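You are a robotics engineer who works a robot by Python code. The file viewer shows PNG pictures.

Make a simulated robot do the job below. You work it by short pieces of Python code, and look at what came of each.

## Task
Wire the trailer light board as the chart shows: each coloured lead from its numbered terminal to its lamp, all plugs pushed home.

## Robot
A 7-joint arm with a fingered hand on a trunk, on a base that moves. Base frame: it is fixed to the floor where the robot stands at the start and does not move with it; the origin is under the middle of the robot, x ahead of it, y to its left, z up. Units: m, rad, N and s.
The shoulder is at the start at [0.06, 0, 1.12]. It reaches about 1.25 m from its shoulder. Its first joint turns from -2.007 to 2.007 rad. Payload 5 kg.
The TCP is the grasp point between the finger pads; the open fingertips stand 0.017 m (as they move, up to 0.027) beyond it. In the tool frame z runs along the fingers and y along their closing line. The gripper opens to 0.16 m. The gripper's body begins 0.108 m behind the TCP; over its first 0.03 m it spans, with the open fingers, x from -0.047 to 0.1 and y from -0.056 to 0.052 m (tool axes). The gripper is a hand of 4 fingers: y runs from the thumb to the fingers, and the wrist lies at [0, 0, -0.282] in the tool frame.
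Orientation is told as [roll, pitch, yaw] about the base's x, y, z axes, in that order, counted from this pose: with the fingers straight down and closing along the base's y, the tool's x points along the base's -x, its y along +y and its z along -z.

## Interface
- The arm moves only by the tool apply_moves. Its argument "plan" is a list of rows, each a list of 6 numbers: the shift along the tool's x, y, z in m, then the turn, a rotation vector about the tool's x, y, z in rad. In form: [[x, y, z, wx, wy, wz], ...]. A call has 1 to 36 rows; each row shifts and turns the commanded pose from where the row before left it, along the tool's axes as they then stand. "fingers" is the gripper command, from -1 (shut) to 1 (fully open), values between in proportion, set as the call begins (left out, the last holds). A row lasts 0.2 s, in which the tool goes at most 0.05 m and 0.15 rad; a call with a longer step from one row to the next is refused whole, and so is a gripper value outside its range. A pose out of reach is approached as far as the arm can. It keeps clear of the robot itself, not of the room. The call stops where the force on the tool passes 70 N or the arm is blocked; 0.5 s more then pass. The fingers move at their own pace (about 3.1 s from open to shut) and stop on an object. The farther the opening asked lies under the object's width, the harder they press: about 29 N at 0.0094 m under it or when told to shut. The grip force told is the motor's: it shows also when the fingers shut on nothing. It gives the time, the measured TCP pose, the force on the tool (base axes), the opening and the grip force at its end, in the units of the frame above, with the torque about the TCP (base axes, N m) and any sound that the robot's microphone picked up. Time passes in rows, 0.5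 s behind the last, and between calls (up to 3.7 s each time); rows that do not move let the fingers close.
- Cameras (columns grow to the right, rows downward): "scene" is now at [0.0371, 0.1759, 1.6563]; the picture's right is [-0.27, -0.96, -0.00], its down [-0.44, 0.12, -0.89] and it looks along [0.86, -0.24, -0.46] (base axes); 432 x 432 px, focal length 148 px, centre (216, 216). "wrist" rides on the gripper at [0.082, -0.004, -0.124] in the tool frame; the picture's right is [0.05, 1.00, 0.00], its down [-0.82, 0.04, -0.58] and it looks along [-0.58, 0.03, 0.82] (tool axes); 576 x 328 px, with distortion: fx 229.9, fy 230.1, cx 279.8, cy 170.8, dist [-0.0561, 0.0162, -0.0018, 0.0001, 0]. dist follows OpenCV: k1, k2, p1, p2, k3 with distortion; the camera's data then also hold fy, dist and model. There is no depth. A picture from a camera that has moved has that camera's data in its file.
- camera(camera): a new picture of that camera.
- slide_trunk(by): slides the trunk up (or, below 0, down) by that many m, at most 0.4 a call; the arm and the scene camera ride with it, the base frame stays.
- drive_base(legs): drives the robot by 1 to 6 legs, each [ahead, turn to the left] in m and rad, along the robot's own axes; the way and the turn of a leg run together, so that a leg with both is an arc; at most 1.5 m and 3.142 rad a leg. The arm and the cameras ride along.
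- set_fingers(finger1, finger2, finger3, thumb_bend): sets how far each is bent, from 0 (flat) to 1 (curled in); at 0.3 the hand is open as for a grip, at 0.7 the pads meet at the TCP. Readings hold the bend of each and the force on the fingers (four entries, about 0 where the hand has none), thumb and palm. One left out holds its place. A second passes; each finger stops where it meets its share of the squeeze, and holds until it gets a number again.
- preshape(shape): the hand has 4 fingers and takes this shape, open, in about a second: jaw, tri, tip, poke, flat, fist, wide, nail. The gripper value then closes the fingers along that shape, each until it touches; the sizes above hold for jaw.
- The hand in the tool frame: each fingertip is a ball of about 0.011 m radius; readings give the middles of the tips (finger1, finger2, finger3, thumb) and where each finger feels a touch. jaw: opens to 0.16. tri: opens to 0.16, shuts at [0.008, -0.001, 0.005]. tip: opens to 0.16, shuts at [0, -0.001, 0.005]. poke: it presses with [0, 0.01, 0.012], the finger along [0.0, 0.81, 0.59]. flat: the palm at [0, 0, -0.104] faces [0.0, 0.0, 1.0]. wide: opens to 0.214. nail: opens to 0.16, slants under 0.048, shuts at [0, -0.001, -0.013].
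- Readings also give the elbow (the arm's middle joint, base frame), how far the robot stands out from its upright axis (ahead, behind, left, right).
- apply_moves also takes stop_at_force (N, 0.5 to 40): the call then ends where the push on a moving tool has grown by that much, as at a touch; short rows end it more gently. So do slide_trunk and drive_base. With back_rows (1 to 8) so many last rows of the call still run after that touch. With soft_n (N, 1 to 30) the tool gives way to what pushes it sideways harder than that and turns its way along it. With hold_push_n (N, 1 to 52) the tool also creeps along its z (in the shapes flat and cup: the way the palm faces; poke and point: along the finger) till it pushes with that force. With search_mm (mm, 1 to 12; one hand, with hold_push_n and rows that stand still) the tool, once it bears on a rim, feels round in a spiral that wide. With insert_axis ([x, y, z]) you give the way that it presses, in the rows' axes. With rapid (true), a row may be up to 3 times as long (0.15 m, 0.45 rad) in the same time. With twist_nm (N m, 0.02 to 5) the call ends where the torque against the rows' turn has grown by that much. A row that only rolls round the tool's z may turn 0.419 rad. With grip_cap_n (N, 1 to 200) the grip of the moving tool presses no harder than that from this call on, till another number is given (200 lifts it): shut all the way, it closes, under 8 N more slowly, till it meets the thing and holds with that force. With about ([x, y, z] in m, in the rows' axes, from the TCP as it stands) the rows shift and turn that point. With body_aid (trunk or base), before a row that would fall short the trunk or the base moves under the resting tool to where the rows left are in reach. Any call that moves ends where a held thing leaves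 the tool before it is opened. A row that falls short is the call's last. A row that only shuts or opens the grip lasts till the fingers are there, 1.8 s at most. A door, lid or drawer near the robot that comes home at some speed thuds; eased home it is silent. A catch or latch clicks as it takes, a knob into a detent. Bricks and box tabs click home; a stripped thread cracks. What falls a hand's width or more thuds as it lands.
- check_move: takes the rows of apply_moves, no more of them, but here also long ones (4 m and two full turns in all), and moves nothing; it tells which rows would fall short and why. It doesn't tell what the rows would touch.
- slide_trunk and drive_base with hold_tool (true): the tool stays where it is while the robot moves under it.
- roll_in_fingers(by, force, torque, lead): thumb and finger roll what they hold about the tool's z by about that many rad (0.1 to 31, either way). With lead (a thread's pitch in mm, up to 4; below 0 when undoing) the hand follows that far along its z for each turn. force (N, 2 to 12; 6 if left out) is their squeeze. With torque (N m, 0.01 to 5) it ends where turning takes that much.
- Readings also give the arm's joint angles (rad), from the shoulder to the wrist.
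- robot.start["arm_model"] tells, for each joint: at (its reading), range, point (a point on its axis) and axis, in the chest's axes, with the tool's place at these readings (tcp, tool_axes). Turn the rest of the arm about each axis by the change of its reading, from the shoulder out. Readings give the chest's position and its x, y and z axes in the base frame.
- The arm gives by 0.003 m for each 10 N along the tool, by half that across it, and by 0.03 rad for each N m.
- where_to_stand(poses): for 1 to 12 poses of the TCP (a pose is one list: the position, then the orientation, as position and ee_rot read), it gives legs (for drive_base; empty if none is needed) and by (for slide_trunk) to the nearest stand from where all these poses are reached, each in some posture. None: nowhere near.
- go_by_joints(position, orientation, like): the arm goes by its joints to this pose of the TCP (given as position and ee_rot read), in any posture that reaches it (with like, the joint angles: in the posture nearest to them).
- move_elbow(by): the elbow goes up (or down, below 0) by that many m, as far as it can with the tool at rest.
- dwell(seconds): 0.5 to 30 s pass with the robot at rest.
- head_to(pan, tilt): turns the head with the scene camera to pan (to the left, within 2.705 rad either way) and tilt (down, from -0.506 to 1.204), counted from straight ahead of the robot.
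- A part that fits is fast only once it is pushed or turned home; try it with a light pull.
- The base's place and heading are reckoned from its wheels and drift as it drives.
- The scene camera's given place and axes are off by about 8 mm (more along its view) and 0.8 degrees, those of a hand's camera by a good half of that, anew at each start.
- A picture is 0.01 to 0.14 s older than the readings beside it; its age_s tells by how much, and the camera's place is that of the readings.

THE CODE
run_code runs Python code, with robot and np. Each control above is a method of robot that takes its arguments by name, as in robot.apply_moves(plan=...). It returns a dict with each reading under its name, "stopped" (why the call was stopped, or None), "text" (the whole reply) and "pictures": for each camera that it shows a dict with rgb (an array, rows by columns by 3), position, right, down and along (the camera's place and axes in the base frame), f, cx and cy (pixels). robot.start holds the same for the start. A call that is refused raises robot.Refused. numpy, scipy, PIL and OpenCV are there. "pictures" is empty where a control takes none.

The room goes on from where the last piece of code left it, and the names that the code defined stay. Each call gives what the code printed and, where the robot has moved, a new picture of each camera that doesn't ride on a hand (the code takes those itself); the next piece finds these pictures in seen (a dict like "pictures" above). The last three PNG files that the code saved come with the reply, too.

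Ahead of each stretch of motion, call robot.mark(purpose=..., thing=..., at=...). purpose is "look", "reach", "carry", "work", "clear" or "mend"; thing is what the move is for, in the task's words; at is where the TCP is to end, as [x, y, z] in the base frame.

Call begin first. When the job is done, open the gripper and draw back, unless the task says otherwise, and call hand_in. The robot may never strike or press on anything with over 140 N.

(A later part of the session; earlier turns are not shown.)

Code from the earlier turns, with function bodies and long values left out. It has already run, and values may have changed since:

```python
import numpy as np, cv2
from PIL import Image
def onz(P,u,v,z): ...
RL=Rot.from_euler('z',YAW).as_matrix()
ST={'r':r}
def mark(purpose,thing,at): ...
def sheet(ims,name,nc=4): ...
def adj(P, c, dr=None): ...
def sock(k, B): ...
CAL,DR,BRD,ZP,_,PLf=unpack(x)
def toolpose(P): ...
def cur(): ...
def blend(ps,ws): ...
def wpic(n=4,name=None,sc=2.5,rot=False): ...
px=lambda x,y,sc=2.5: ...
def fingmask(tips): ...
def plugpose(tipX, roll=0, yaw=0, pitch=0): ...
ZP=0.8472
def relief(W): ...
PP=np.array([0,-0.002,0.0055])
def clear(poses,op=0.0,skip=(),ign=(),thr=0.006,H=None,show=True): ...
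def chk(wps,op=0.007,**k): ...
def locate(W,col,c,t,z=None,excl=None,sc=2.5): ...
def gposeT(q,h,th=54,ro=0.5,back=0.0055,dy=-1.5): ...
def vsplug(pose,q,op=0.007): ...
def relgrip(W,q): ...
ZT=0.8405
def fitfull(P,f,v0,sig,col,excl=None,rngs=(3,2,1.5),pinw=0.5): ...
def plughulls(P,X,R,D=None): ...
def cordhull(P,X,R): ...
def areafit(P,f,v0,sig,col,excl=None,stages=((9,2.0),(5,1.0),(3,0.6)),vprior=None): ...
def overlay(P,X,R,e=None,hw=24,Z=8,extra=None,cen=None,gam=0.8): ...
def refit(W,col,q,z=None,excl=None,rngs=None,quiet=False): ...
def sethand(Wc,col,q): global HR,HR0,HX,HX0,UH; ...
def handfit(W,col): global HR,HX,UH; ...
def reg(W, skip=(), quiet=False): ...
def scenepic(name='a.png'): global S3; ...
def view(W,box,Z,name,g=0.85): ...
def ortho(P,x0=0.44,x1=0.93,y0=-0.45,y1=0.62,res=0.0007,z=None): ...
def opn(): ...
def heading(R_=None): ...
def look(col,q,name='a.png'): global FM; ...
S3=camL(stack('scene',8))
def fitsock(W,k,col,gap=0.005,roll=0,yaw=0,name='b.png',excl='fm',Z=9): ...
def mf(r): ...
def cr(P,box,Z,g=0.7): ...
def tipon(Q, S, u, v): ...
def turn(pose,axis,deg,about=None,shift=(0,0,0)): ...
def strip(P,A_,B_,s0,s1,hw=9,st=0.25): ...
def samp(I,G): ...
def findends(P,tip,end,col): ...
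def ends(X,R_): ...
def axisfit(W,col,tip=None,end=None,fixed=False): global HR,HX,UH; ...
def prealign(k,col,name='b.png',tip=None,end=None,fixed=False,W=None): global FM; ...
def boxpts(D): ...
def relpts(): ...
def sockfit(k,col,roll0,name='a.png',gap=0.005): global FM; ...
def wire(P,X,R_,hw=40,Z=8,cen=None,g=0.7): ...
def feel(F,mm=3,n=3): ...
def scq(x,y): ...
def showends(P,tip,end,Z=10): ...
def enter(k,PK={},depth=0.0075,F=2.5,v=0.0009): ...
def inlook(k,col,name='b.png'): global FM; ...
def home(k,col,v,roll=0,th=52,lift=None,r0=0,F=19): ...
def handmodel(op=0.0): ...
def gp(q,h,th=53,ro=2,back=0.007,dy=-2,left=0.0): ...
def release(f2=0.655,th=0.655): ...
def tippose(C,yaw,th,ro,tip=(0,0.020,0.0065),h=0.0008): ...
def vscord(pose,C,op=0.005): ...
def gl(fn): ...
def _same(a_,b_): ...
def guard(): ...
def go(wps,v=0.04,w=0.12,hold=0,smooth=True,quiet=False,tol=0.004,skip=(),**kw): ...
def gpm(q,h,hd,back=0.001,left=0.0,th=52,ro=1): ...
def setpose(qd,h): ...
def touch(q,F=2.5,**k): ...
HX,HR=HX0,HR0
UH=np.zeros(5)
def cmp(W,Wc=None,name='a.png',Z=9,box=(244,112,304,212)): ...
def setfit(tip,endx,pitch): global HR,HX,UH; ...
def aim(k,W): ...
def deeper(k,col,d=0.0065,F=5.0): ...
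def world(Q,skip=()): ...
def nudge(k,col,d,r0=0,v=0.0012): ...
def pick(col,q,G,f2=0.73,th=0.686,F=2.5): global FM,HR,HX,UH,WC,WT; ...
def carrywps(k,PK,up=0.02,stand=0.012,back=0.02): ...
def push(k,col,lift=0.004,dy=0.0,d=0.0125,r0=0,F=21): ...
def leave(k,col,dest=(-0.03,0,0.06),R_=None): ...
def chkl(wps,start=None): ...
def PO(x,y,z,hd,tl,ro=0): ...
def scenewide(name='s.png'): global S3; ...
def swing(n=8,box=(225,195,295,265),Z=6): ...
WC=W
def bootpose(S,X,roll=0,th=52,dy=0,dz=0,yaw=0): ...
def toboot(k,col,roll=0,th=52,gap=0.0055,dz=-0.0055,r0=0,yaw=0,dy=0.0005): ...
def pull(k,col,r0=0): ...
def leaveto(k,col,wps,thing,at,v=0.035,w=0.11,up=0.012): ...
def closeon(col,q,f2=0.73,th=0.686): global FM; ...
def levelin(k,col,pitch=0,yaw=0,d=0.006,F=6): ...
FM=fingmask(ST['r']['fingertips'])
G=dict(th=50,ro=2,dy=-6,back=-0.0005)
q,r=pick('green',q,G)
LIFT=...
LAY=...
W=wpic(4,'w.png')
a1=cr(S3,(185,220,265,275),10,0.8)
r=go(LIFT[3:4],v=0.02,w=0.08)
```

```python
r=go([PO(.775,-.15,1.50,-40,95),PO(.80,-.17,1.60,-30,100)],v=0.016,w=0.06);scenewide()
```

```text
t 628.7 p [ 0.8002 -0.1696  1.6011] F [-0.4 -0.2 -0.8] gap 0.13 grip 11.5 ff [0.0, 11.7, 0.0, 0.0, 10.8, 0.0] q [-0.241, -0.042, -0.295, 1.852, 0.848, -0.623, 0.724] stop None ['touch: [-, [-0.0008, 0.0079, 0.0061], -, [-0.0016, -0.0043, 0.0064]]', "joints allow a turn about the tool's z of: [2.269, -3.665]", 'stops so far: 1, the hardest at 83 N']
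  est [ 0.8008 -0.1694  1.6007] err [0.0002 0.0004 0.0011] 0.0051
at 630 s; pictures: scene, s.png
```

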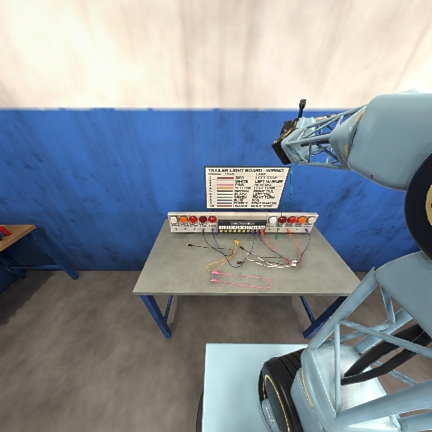

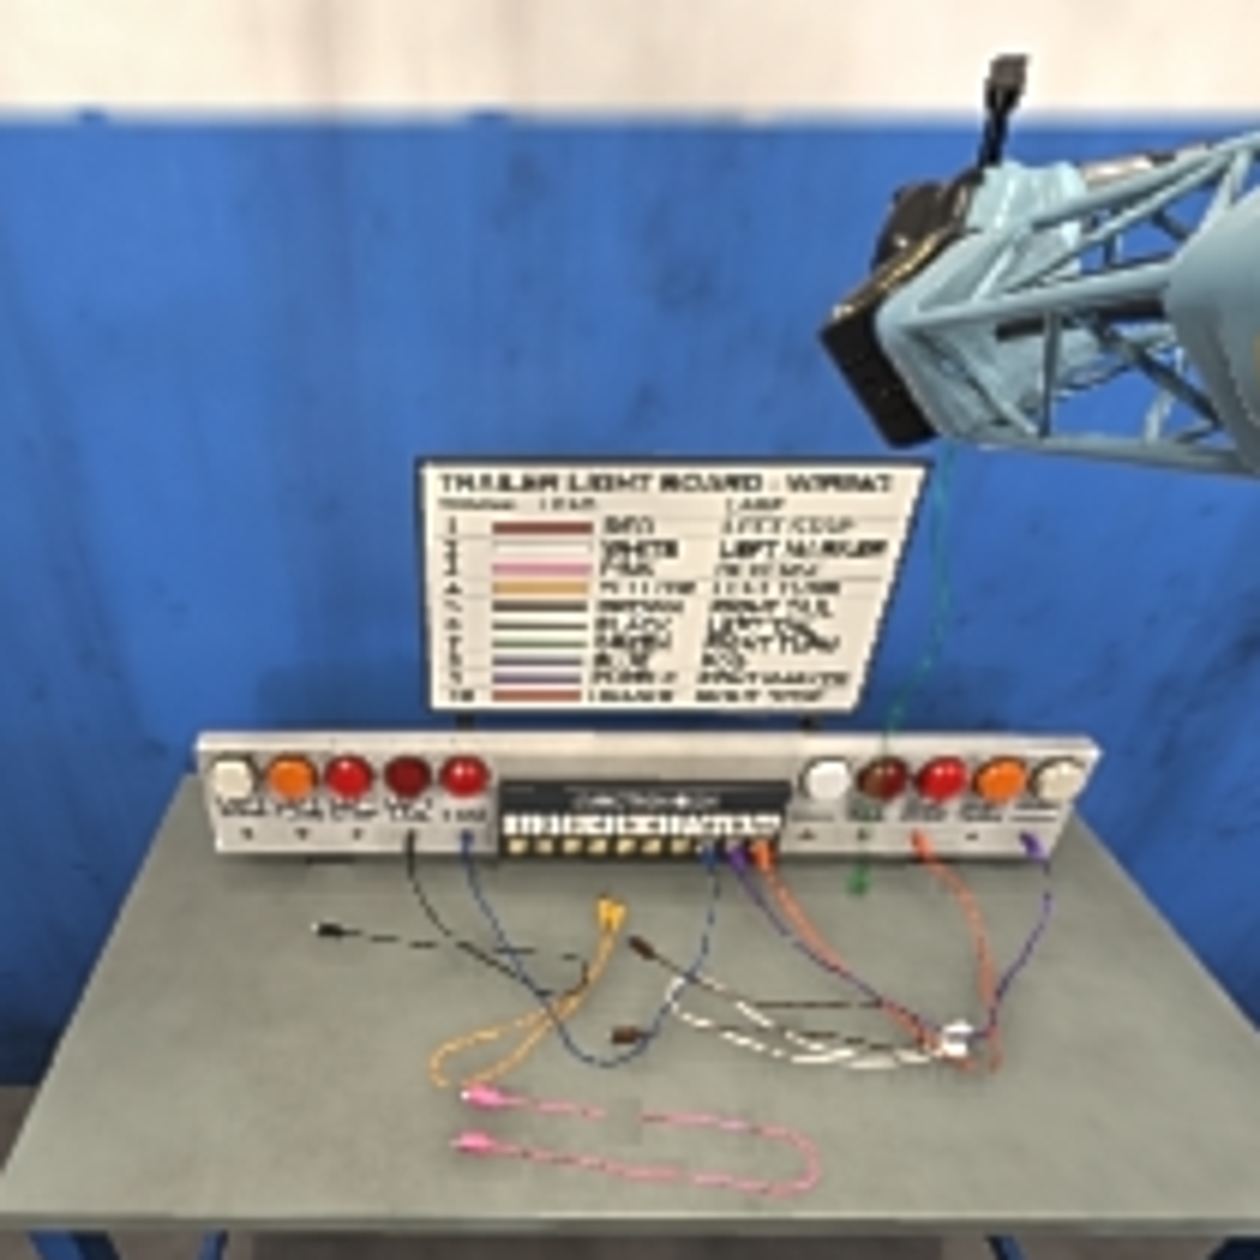

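```python
r=go([PO(.825,-.415,1.575,-20,100)],v=0.014,w=0.05,quiet=True)
r=go([PO(.83,-.42,1.55,-20,99)],v=0.006,quiet=True,smooth=False)
r=go([PO(.83,-.42,1.515,-20,98)],v=0.0035,smooth=False,quiet=True);print(r['finger forces'])
r=go([PO(.79,-.41,1.465,-20,94),PO(.71,-.385,1.38,-20,85)],v=0.016,w=0.06)
scenepic('s.png')
```

```text
[0.1, 11.5, 0.1, 0.0, 10.6, 0.1]
t 646.6 p [ 0.7106 -0.3849  1.3809] F [-0.6  0.7 -0.6] gap 0.1295 grip 10.8 ff [0.0, 11.5, 0.0, 0.0, 10.3, 0.1] q [0.178, 0.024, -0.494, 2.117, -0.627, -0.571, 2.105] stop None ['touch: [-, [-0.0003, 0.0076, 0.0059], -, [-0.0023, -0.0053, 0.0063]]', "joints allow a turn about the tool's z of: [0.873, -5.061]", 'stops so far: 1, the hardest at 83 N']
  est [ 0.7101 -0.3847  1.38  ] err [0.0006 0.0001 0.0009] 0.0037
at 647 s; pictures: scene, s.png
```

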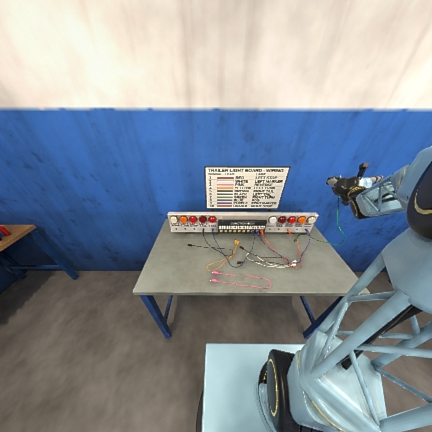

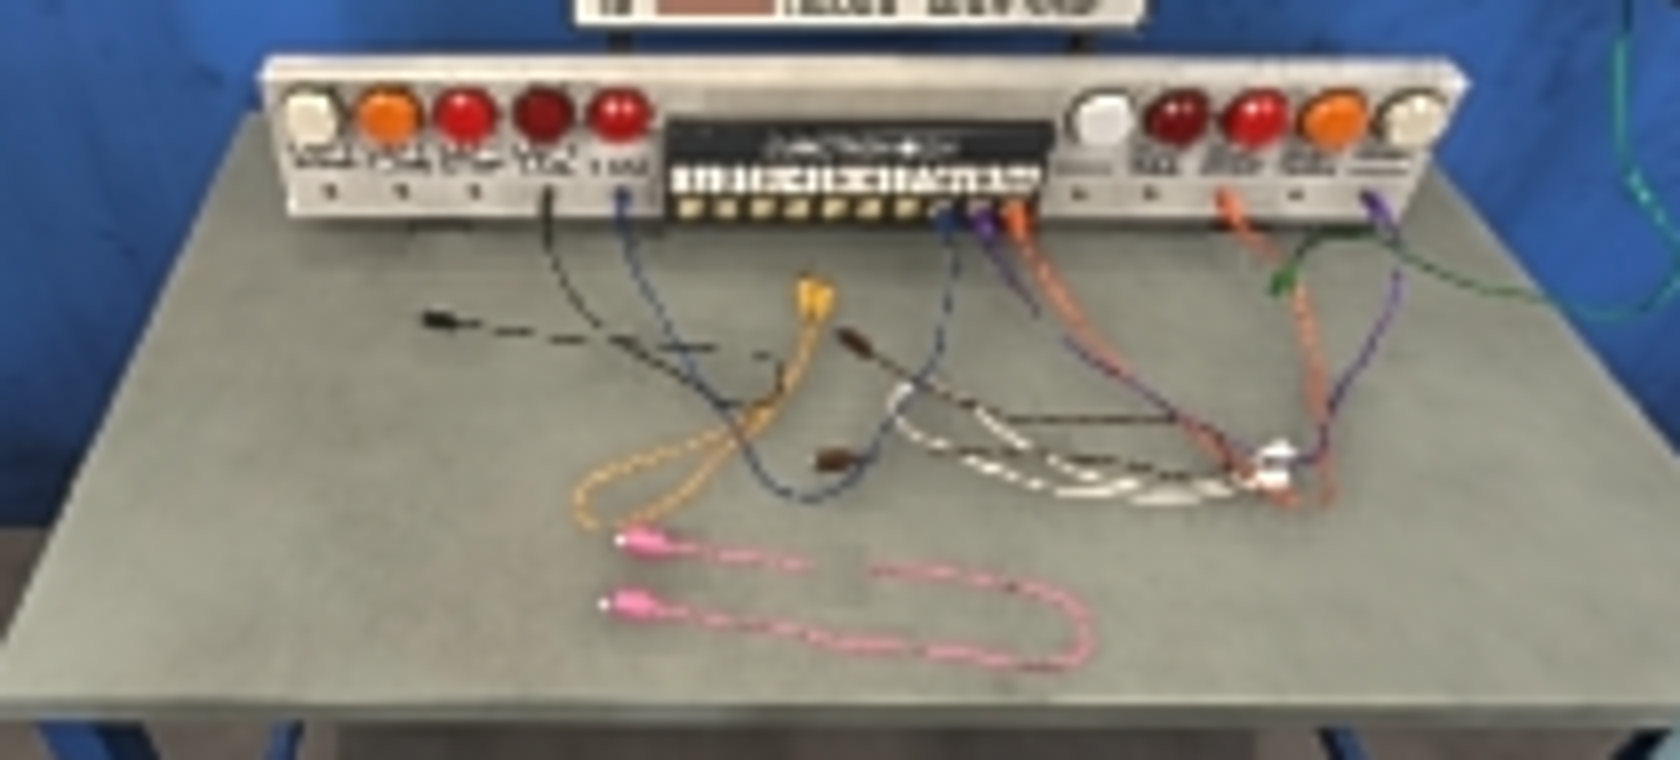

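```python
W=wpic(6,'w.png');Image.fromarray(cr(S3,(280,190,360,270),14,0.8)).save('a.png');print(scq(1280,282))
```

```text
[ 0.8347 -0.3927]
at 647 s; pictures: w.png, a.png
```

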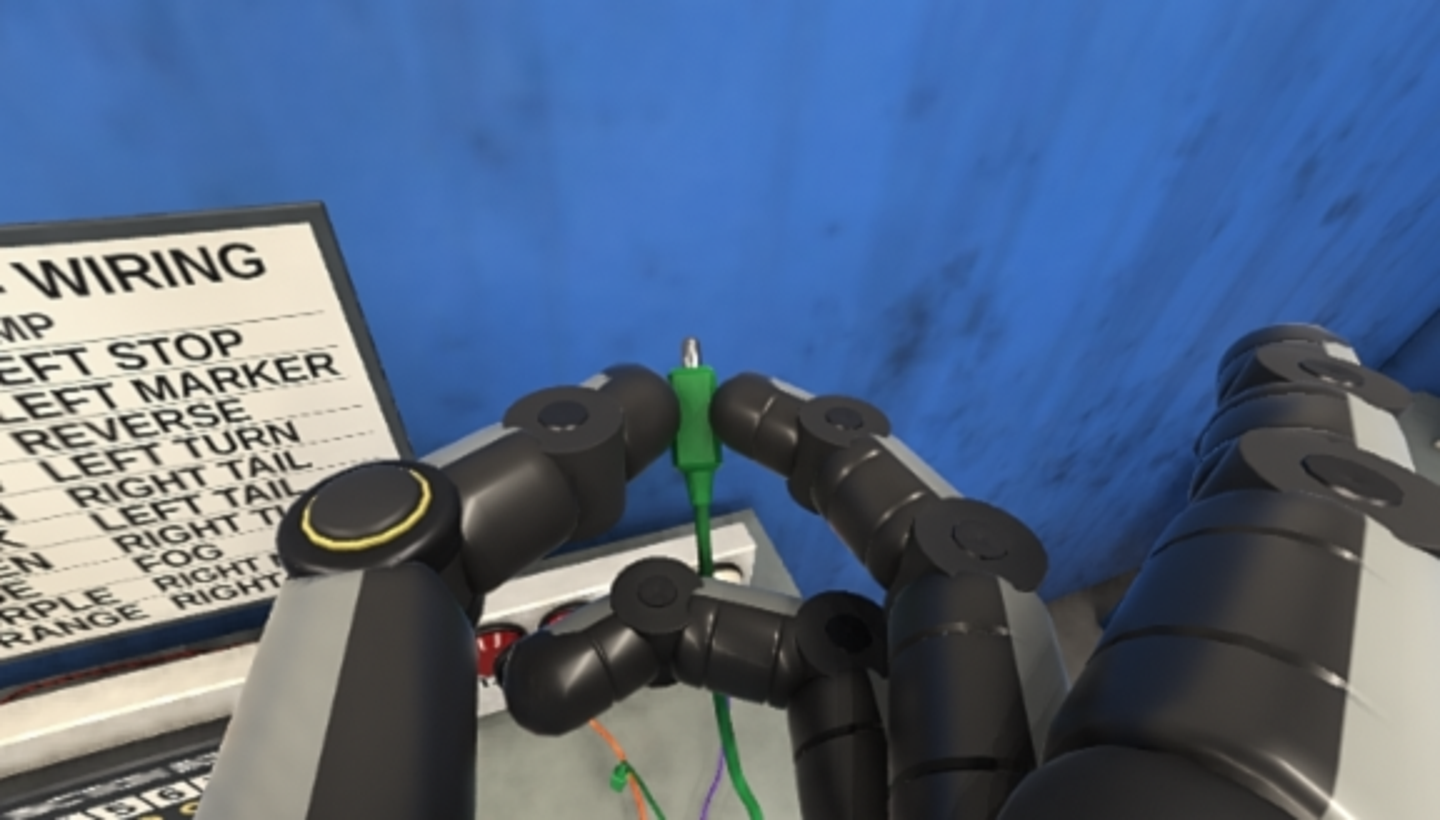

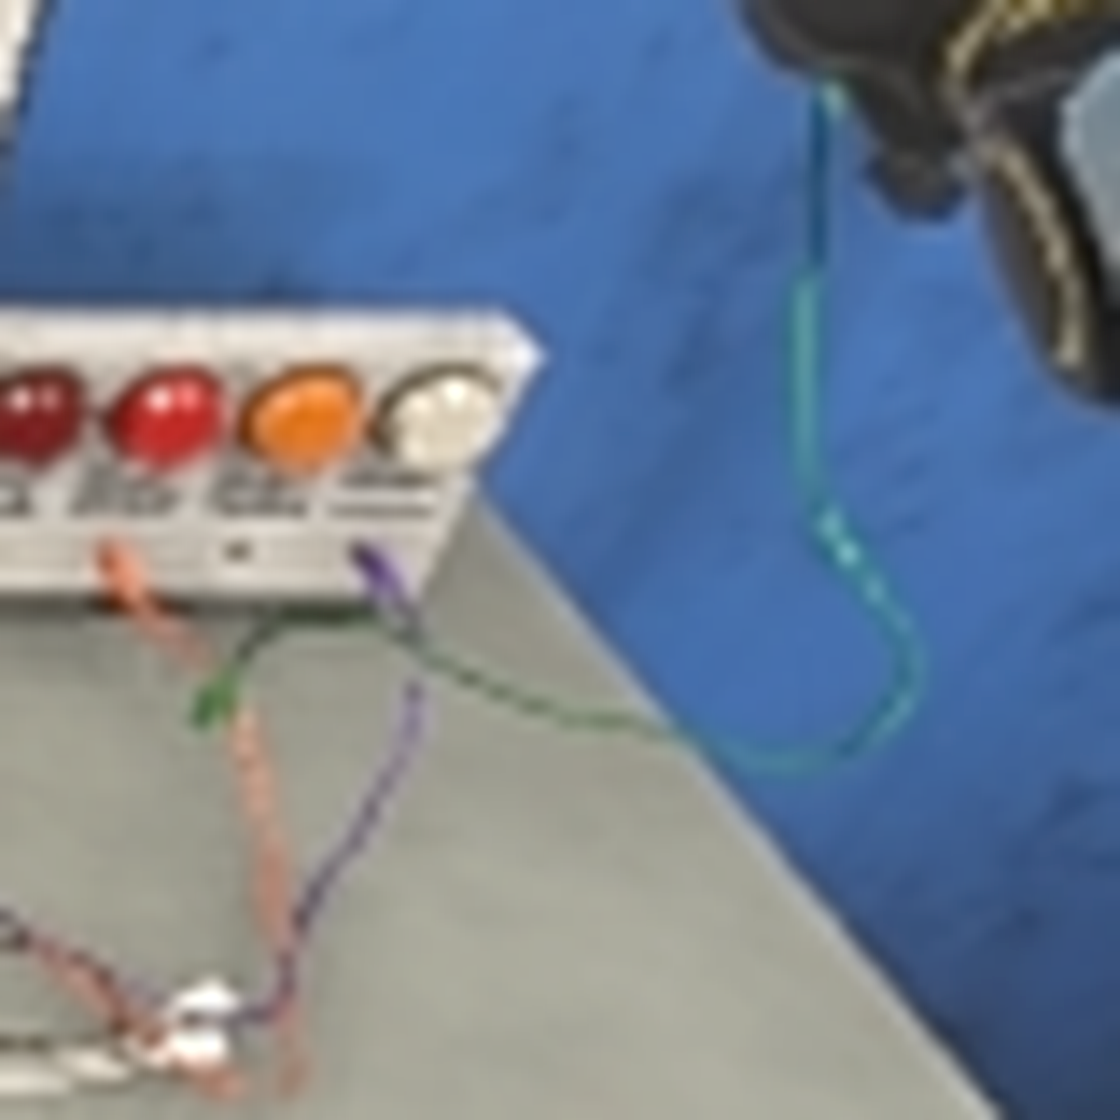

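```python
wp_=[PO(.68,-.27,1.33,-20,80),PO(.66,-.17,1.20,-15,68)];chkl(wp_)
r=go(wp_,v=0.02,w=0.06);scenepic('s.png')
```

```text
every row is in reach
t 651.1 p [ 0.6579 -0.1699  1.2006] F [ 0.4 -0.3 -0.6] gap 0.1294 grip 10.8 ff [0.0, 11.2, 0.0, 0.0, 10.1, 0.0] q [0.068, -0.089, -0.222, 2.489, -0.047, -0.445, 1.581] stop None ['touch: [-, [-0.0016, 0.0078, 0.0057], -, [-0.0013, -0.0052, 0.0055]]', "joints allow a turn about the tool's z of: [2.094, -4.712]", 'stops so far: 1, the hardest at 83 N']
  est [ 0.6592 -0.1697  1.2005] err [-0.0021  0.0001  0.0006] 0.0054
at 651 s; pictures: scene, s.png
```

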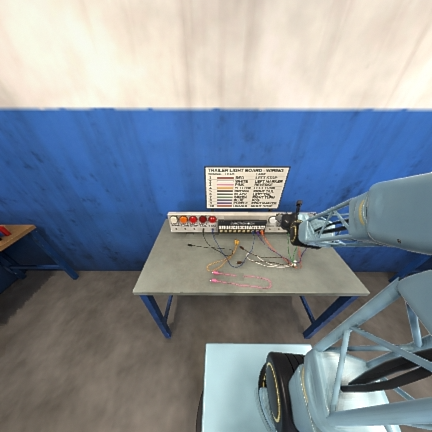

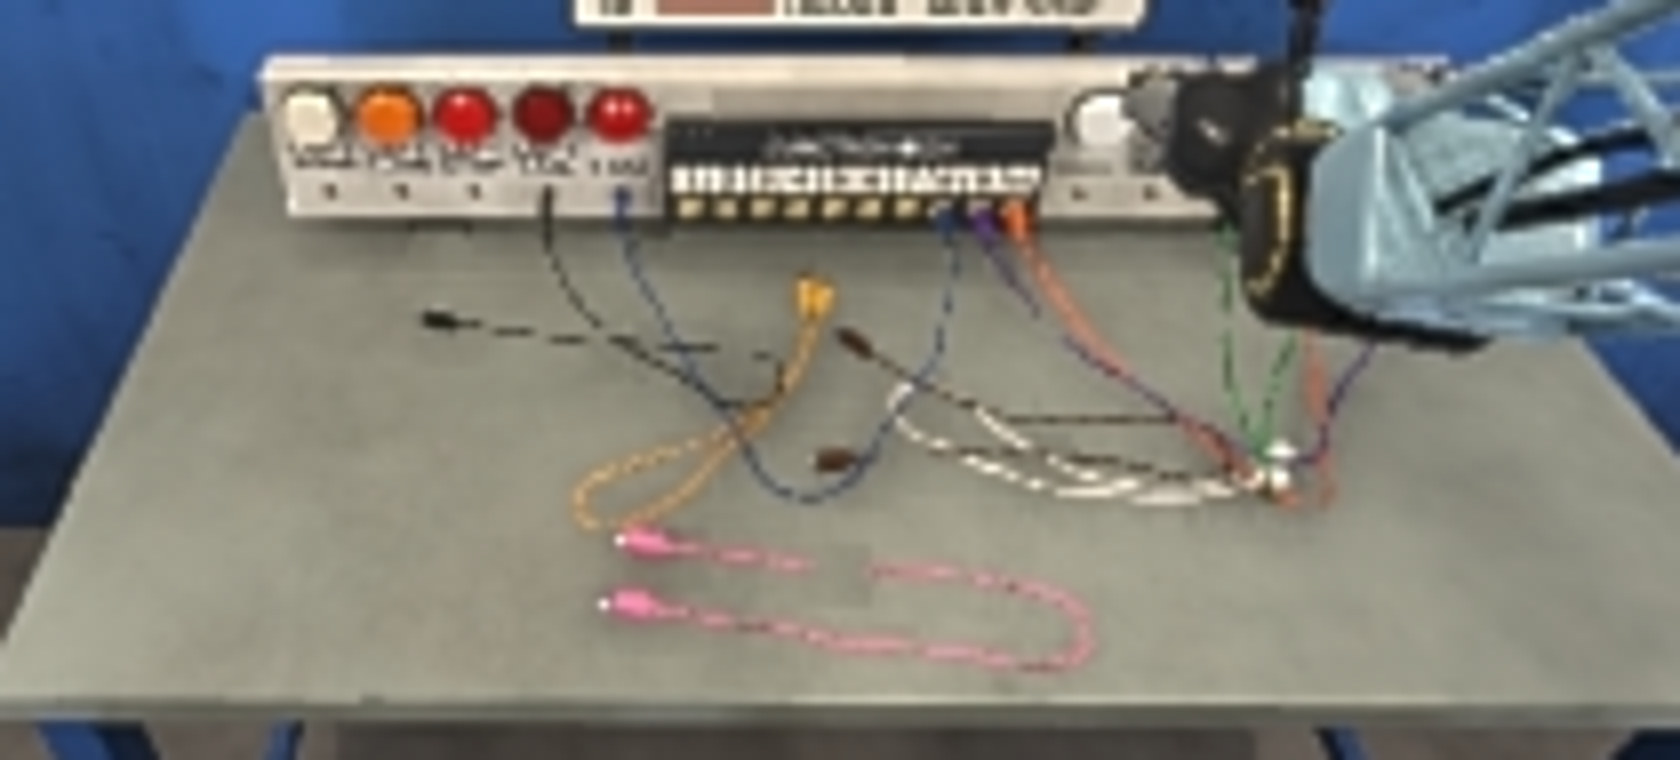

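```python
qd=np.array([0.826,-0.024,np.radians(0)])
wp_=[PO(.67,-.05,1.04,-10,54),PO(.72,-.01,.93,-8,51),setpose(qd-[0.025,0,0],0.025),setpose(qd,0.006)];chk(wp_,op=0,v=0.025)
r=go(wp_,v=0.025,w=0.07);W=wpic(4,'w.png');scenepic('s.png')
```

```text
21 rows every row is in reach
clearance mm {'f1/plugs': (10.8, 20), 'f2/table': (6.0, 20), 'f3/table': (13.4, 20), 'th/table': (5.3, 20)}
t 655.9 p [ 0.8222 -0.0226  0.8635] F [ 0.6 -1.3  0.2] gap 0.1295 grip 10.5 ff [0.1, 11.3, 0.0, 0.1, 9.9, 0.0] q [-0.028, 0.698, -0.035, 2.154, 0.105, -0.583, 1.609] stop None ['touch: [-, [-0.0012, 0.0085, 0.0052], -, [-0.0024, -0.0042, 0.0068]]', "joints allow a turn about the tool's z of: [3.316, -5.061]", 'stops so far: 1, the hardest at 83 N']
  est [ 0.8217 -0.0221  0.8629] err [ 0.0004 -0.0001  0.0003] 0.003
at 656 s; pictures: scene, w.png, s.png
```

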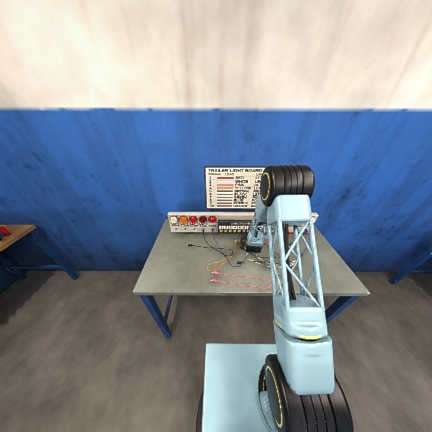

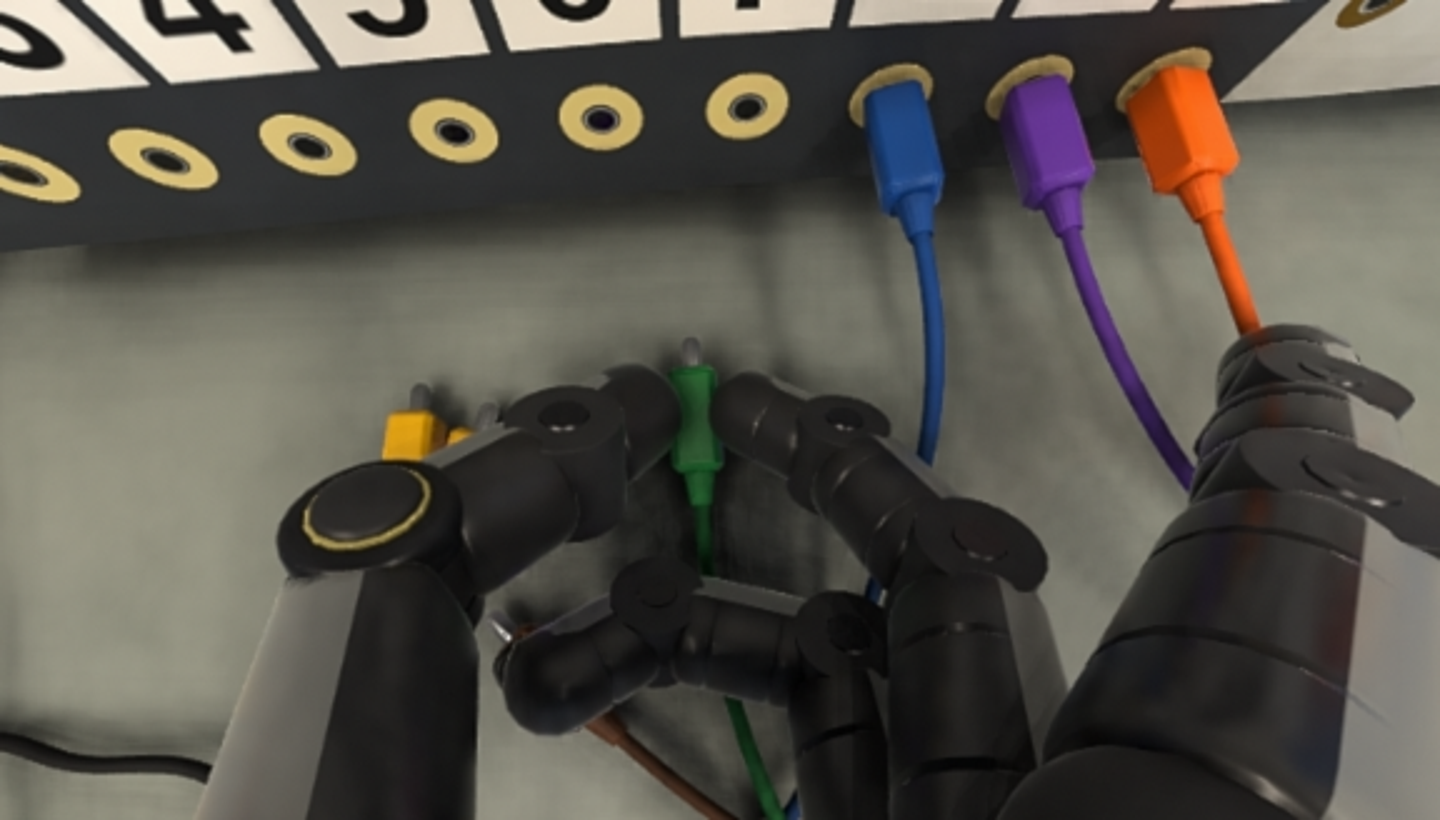

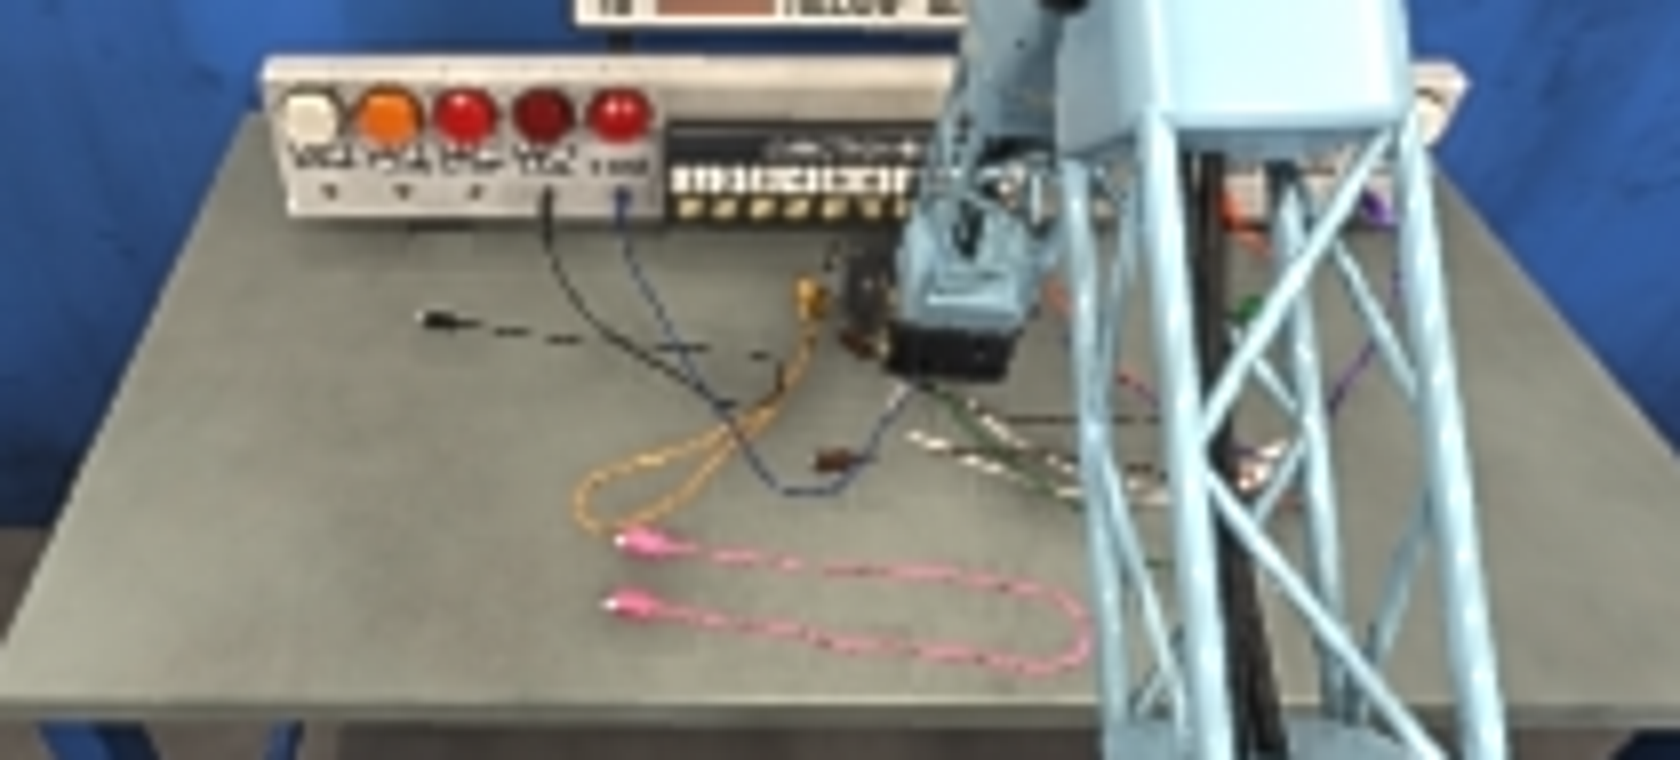

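```python
P=adj(W,CAL);t_=onz(P,*px(495,618),ZP);e_=onz(P,*px(617,742),ZP);qBr=np.r_[((t_+e_)/2)[:2],np.arctan2(*(t_-e_)[1::-1])];print(qBr,np.degrees(qBr[2]),np.linalg.norm(t_-e_))
def cordpts(k,dy):  # rough hang of a seated plug's cord
    S_=sock(k,BRD);s_=np.linspace(0,1,12);return S_+np.c_[-0.04-0.085*s_,dy*s_**1.5,-0.002-0.051*s_**1.4]
CORDS=np.r_[cordpts('8',0.01),cordpts('9',-0.03),cordpts('10',-0.035)]
for x_,y_ in((0.826,-0.024),(0.838,-0.026),(0.846,-0.028),(0.846,-0.036),(0.85,-0.045),(0.83,-0.04)):
    P_=gp(np.array([x_,y_,0.05]),-0.0008,th=54.5,ro=2,dy=-7,back=0.007);print(x_,y_,vsplug(P_,qBr),vscord(P_,CORDS),end=' ');clear([P_],0.007,thr=0.012,ign=('table',))
```

```text
[0.7612 0.0188 0.7428] 42.56195675813902 0.04401612483474343
0.826 -0.024 {'f3': 0.0} {'f1': -4.8, 'f2': -9.8, 'f3': 6.3} clearance mm {}
0.838 -0.026 {'f3': 4.4} {'f1': -6.8, 'f2': -11.7, 'f3': -0.3} clearance mm {'f1/plugs': (5.9, 0)}
0.846 -0.028 {'f3': 9.8} {'f1': -7.5, 'f2': -9.1, 'f3': -4.6} clearance mm {'f1/plugs': (0.7, 0)}
0.846 -0.036 {} {'f1': -2.3, 'f2': -3.6, 'f3': -9.4} clearance mm {'f1/plugs': (5.6, 0)}
0.85 -0.045 {} {'f1': 3.1, 'f2': 5.0, 'f3': -9.5} clearance mm {'f1/plugs': (9.0, 0)}
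0.83 -0.04 {} {'f1': 2.7, 'f2': -1.9, 'f3': -0.6} clearance mm {}
at 656 s; pictures: none, as the robot has not moved
```

```python
qd=np.array([0.832,-0.037,np.radians(3)])
def setdown(col,qd,G,via=()):
    global FM
    go(list(via)+[setpose(qd,0.003)],v=0.008,quiet=True)
    r=go([setpose(qd,-0.003)],v=0.001,smooth=False,stop_at_force=2,quiet=True);print('down',bool(r['stopped']),round((cur()[0]+cur()[1]@PP)[2]-ZT,4))
    r=release(0.652,0.652);FM=fingmask(r['fingertips']);W_=wpic(4);q_,im=refit(W_,col,qd,excl=FM);relgrip(W_,q_)
    sheet([np.hstack([np.pad(im,((0,605-im.shape[0]),(0,0),(0,0))),np.array(Image.fromarray(W_['rgb']).resize((1062,605),Image.BICUBIC))])],'a.png');return q_
q=setdown('green',qd,G)
```

```text
down True 0.0162
green [ 0.8311 -0.0311] 10.3 rms 0.14 dil 0.34
pinch: ahead, left, above table mm [-0.3 -2.7 16.2] hand yaw -15.0
at 659 s; pictures: scene, a.png
```

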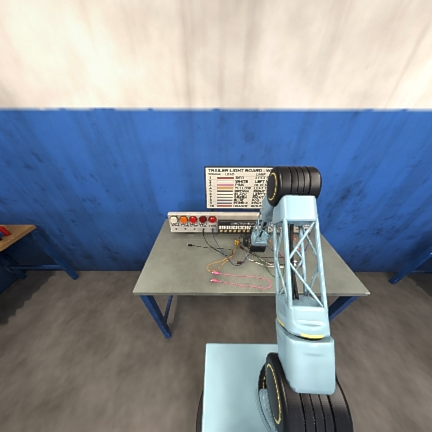

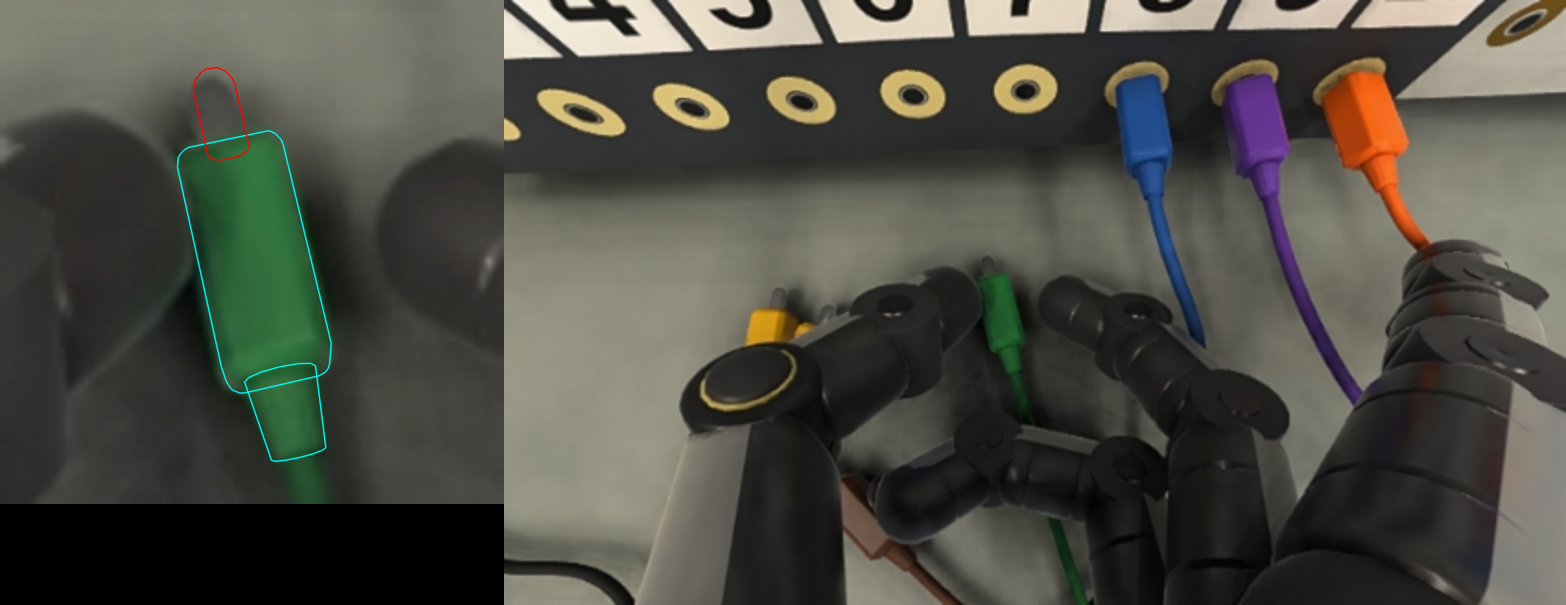

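```python
G=dict(th=54.5,ro=1.5,dy=-7,back=0.007);P_=gp(q,-0.0008,**G);print(vsplug(P_,qBr),vscord(P_,CORDS));clear([P_],0.007,thr=0.012)
mark('reach','green lead plug',P_[0]);r=go([cur()],quiet=True,grip_cap_n=22) if False else None
_pick0=pick
def pick(col,q,G,f2=0.73,th=0.686,F=2.5,h0=0.006,cap=22):
    global FM,WT,WC,HX,HR,UH
    go([gp(q,h0,**G)],v=0.014,w=0.09,quiet=True,grip_cap_n=cap)
    FM=fingmask(ST['r']['fingertips']);W_=wpic(4);q,im=refit(W_,col,q,excl=FM);ST['est']=blend([cur(),toolpose(W_)],[1,1]);d_=relgrip(W_,q)
    r=go([gp(q,min(0.003,h0-0.001),**G),gp(q,-0.005,**G)],v=0.0012,w=0.03,smooth=False,stop_at_force=F,quiet=True)
    p_,R_=cur();print('touch' if r['stopped'] else 'NO TOUCH',round(((p_+R_@PP)[2]-ZT)*1000,1),r['finger forces'],(np.array(r['force'])@RL).round(1))
    if (p_+R_@PP)[2]-ZT>0.0133:
        r=go([gp(q,-0.005,**G)],v=0.001,smooth=False,stop_at_force=F+0.7,quiet=True)
        p_,R_=cur();print('touch2' if r['stopped'] else 'NO TOUCH',round(((p_+R_@PP)[2]-ZT)*1000,1),r['finger forces'],(np.array(r['force'])@RL).round(1))
    WT=wpic(6);r,WC,ims=closeon(col,q,f2,th)
    sheet([cr(WT,(244,112,304,212),7,0.6),ims[0][:,42:462],ims[1]],'a.png');return q,r
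q,r=pick('green',q,G,h0=0.004)
```

```text
{} {'f1': -4.2, 'f2': -5.7, 'f3': -3.4}
clearance mm {'f1/plugs': (2.3, 0), 'f2/table': (-0.0, 0), 'f3/table': (2.7, 0), 'th/table': (-0.7, 0)}
green [ 0.8318 -0.0316] 12.6 rms 0.13 dil 0.26
pinch: ahead, left, above table mm [-5.9  0.5 17. ] hand yaw -9.5
touch 12.8 [0.0, 0.0, 0.0, 0.0, 0.1, 0.0] [-1.3 -0.3 -0.4]
t 663.3 p [ 0.8213 -0.0359  0.8568] F [-2.1 -0.3  0.1] gap 0.1344 grip 9.0 ff [0.0, 9.2, 0.0, 0.0, 9.0, 0.0] q [0.168, 0.74, 0.059, 2.169, -0.264, -0.717, 1.635] stop None ['mean force: [-0.14, -1.81, 0.79]', 'touch: [-, [-0.001, 0.0062, 0.0049], -, [-0.0007, -0.0072, 0.0063]]', 'stops so far: 1, the hardest at 83 N']
   [[0.0298, 0.1278, -0.0182], [-0.0005, 0.0137, 0.0046], [-0.0295, -0.0262, -0.0535], [-0.0006, -0.0179, 0.0041]] [0.0, 0.69, 1.0, 0.68]
pinch: ahead, left, above table mm [-6.1  1.1 11.8] hand yaw -4.4
green [ 0.8318 -0.0322] 9.7 rms 0.11 dil 0.29
ends [272.5 127.4] [274.9 192.9] len 65.47 slide,side [-1.3  0. ] yaw,pitch [-0.4  3.1]
at 663 s; pictures: scene, a.png
```

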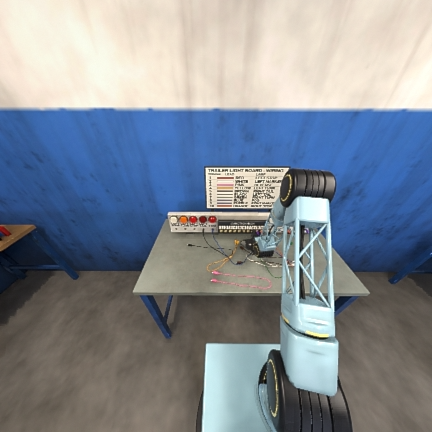

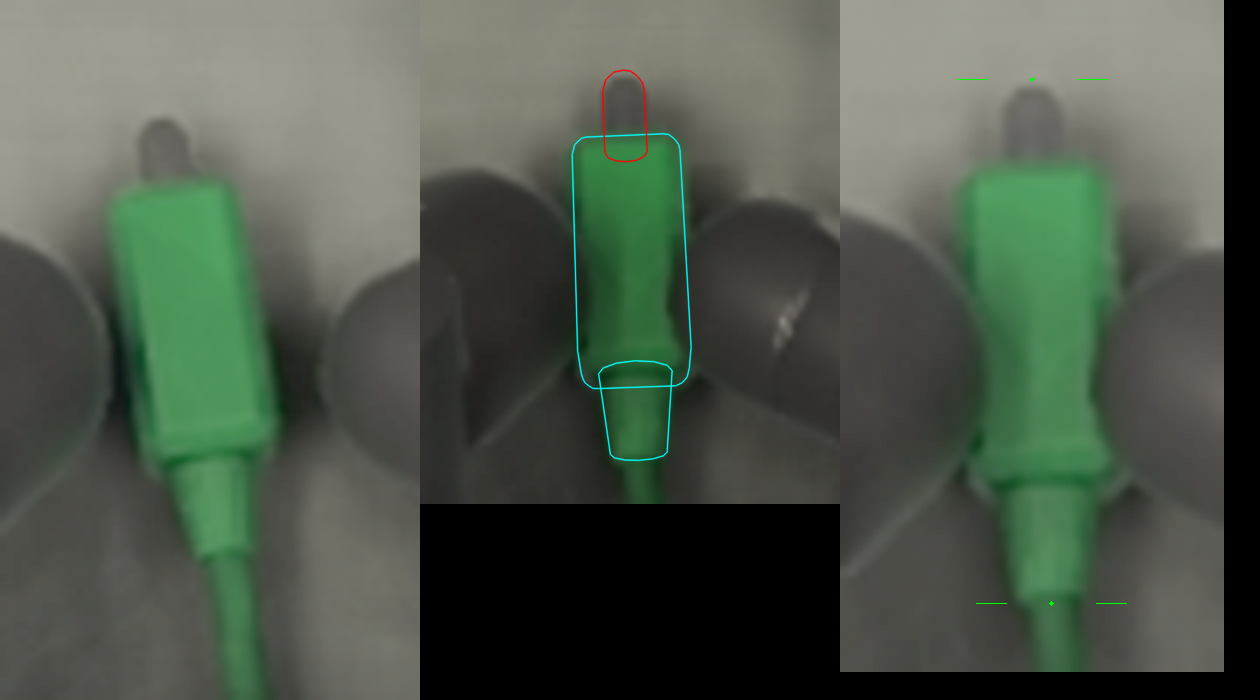

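```python
setfit(np.array([272.5,128.3]),274.9,1)
S=sock('7',BRD);PK=dict(roll=-16,pitch=1.0);wp_=carrywps('7',PK,0.008,stand=0.014,back=0.008);wp_[0]=(wp_[0][0]+[-0.005,0,0],turn(cur(),'z',-2)[1]);chk(wp_,op=0,v=0.012,w=0.07)
mark('carry','green lead plug to terminal 7',plugpose(S+[0.005,0,0],**PK)[0])
r=go(wp_,v=0.012,w=0.07)
W=prealign('7','green');cmp(W)
```

```text
slide,side [-1.3  0. ] yaw -0.3 (array([272.5, 128.3]), array([274.9   , 192.9174]))
9 rows every row is in reach
clearance mm {'f1/plugs': (1.2, 0), 'f2/table': (3.9, 0), 'f2/plugs': (6.3, 8), 'f3/table': (6.4, 0), 'th/table': (2.9, 0)}
t 665.5 p [ 0.8408 -0.041   0.904 ] F [ 0.4 -0.3  0.7] gap 0.1317 grip 9.7 ff [0.1, 9.6, 0.0, 0.0, 9.3, 0.1] q [-0.18, 0.682, -0.178, 2.147, 0.274, -0.653, 1.293] stop None ['touch: [-, [-0.001, 0.0075, 0.0045], -, [-0.0013, -0.0061, 0.0063]]', "joints allow a turn about the tool's z of: [3.491, -4.712]", 'stops so far: 1, the hardest at 83 N']
  est [ 0.8399 -0.0412  0.9038] err [ 0.0012  0.0003 -0.0001] 0.0139
ends [273.7 129.1] [277.2 192.3] len 63.25 slide,side [-0.9 -1.3] yaw,pitch [ 0.6 -2.1]
reg ['3', '4', '5', '6', '7', 'RTa'] res 0.05 shift mm [ 1.1 -0.6  1. ]
tip-socket mm [-12.1  -1.4  -1.7] yaw,pitch [ 0.6 -2.4] tilt 56.8
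at 665 s; pictures: scene, b.png, a.png
```

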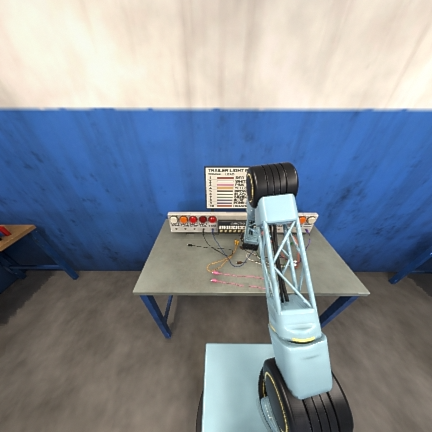

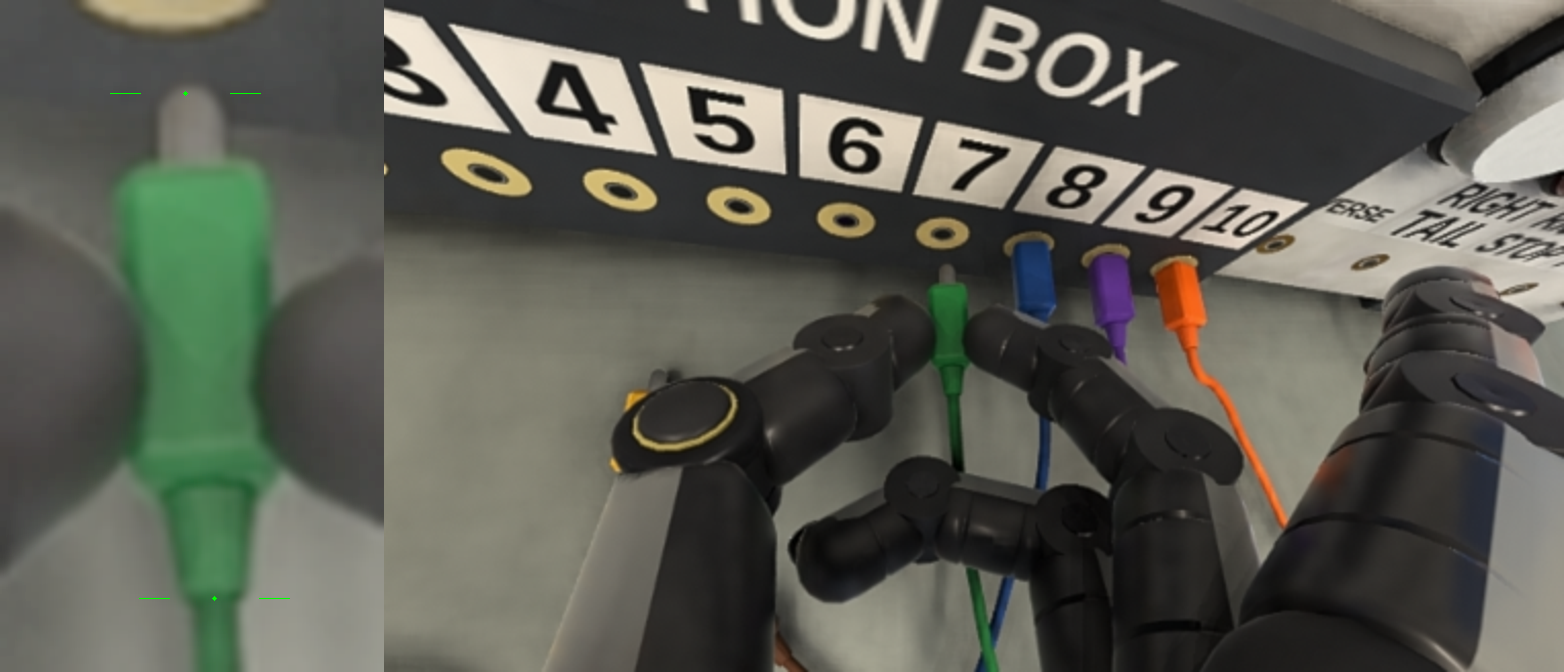

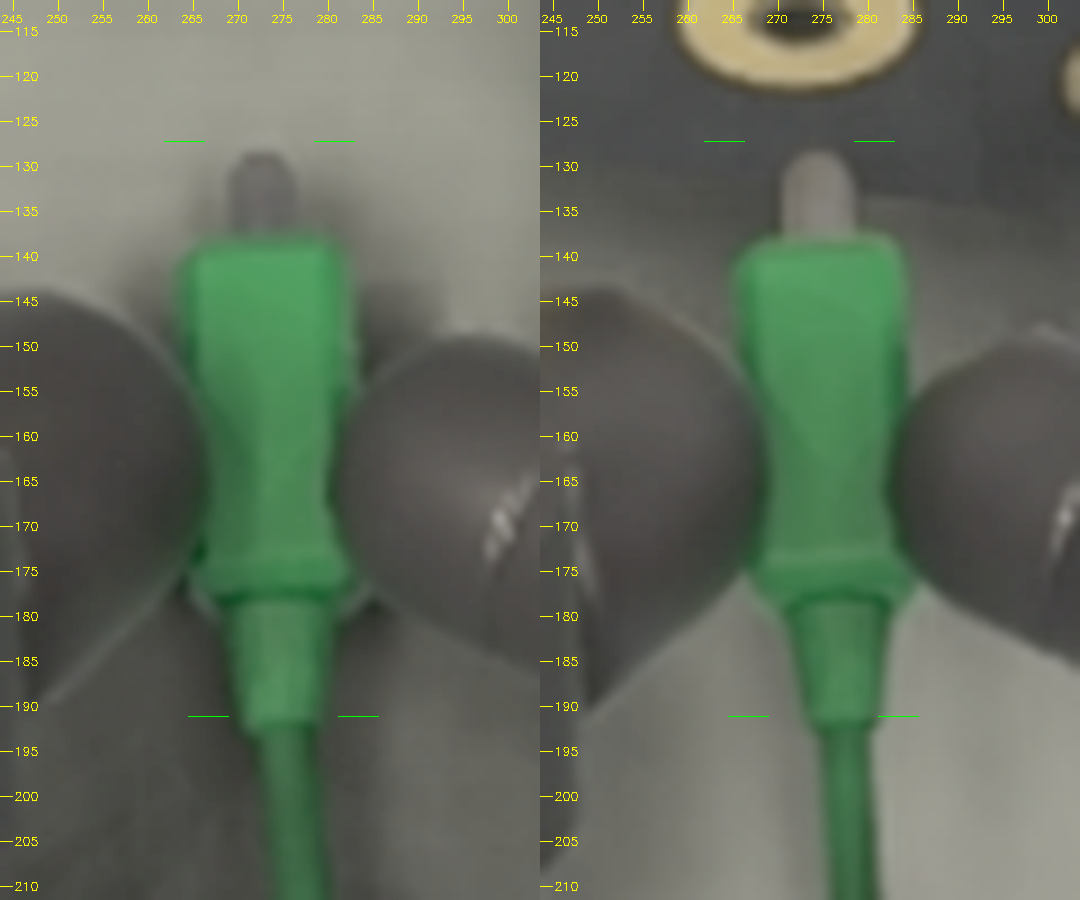

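```python
setfit(np.array([274.3,128.3]),277.3,0.3);aim('7',W)
mark('work','green lead plug into terminal 7',plugpose(S+[0.005,0,0],**PK)[0])
r=enter('7',PK,depth=0.0065,F=2.8)
o_=inlook('7','green');cmp(o_[0])
```

```text
slide,side [-1.1 -1.5] yaw 0.1 (array([274.3, 128.3]), array([277.3   , 192.5499]))
reg ['3', '4', '5', '6', '7', 'RTa'] res 0.05 shift mm [ 1.1 -0.6  1. ]
tip-socket mm [-12.1  -1.5  -0.4] yaw,pitch [0.8 0. ] tilt 56.8
stopped [-1.4 -0.3 -0.1] [0.1, 9.4, 0.1, 0.1, 9.5, 0.0] tip [ 1.7 -0.3  1. ] ['touch: [-, [-0.0009, 0.0058, 0.0051], -, [-0.0006, -0.0063, 0.0062]]']
7 gap 8.0 yaw 0.2 pitch 0.2 boot-socket [-44.6  -0.2  -0.2] rigid tip [ 2.7 -0.3  0.7] boot moved px [ 0.  -0.1] rings 5
at 669 s; pictures: scene, b.png, a.png
```

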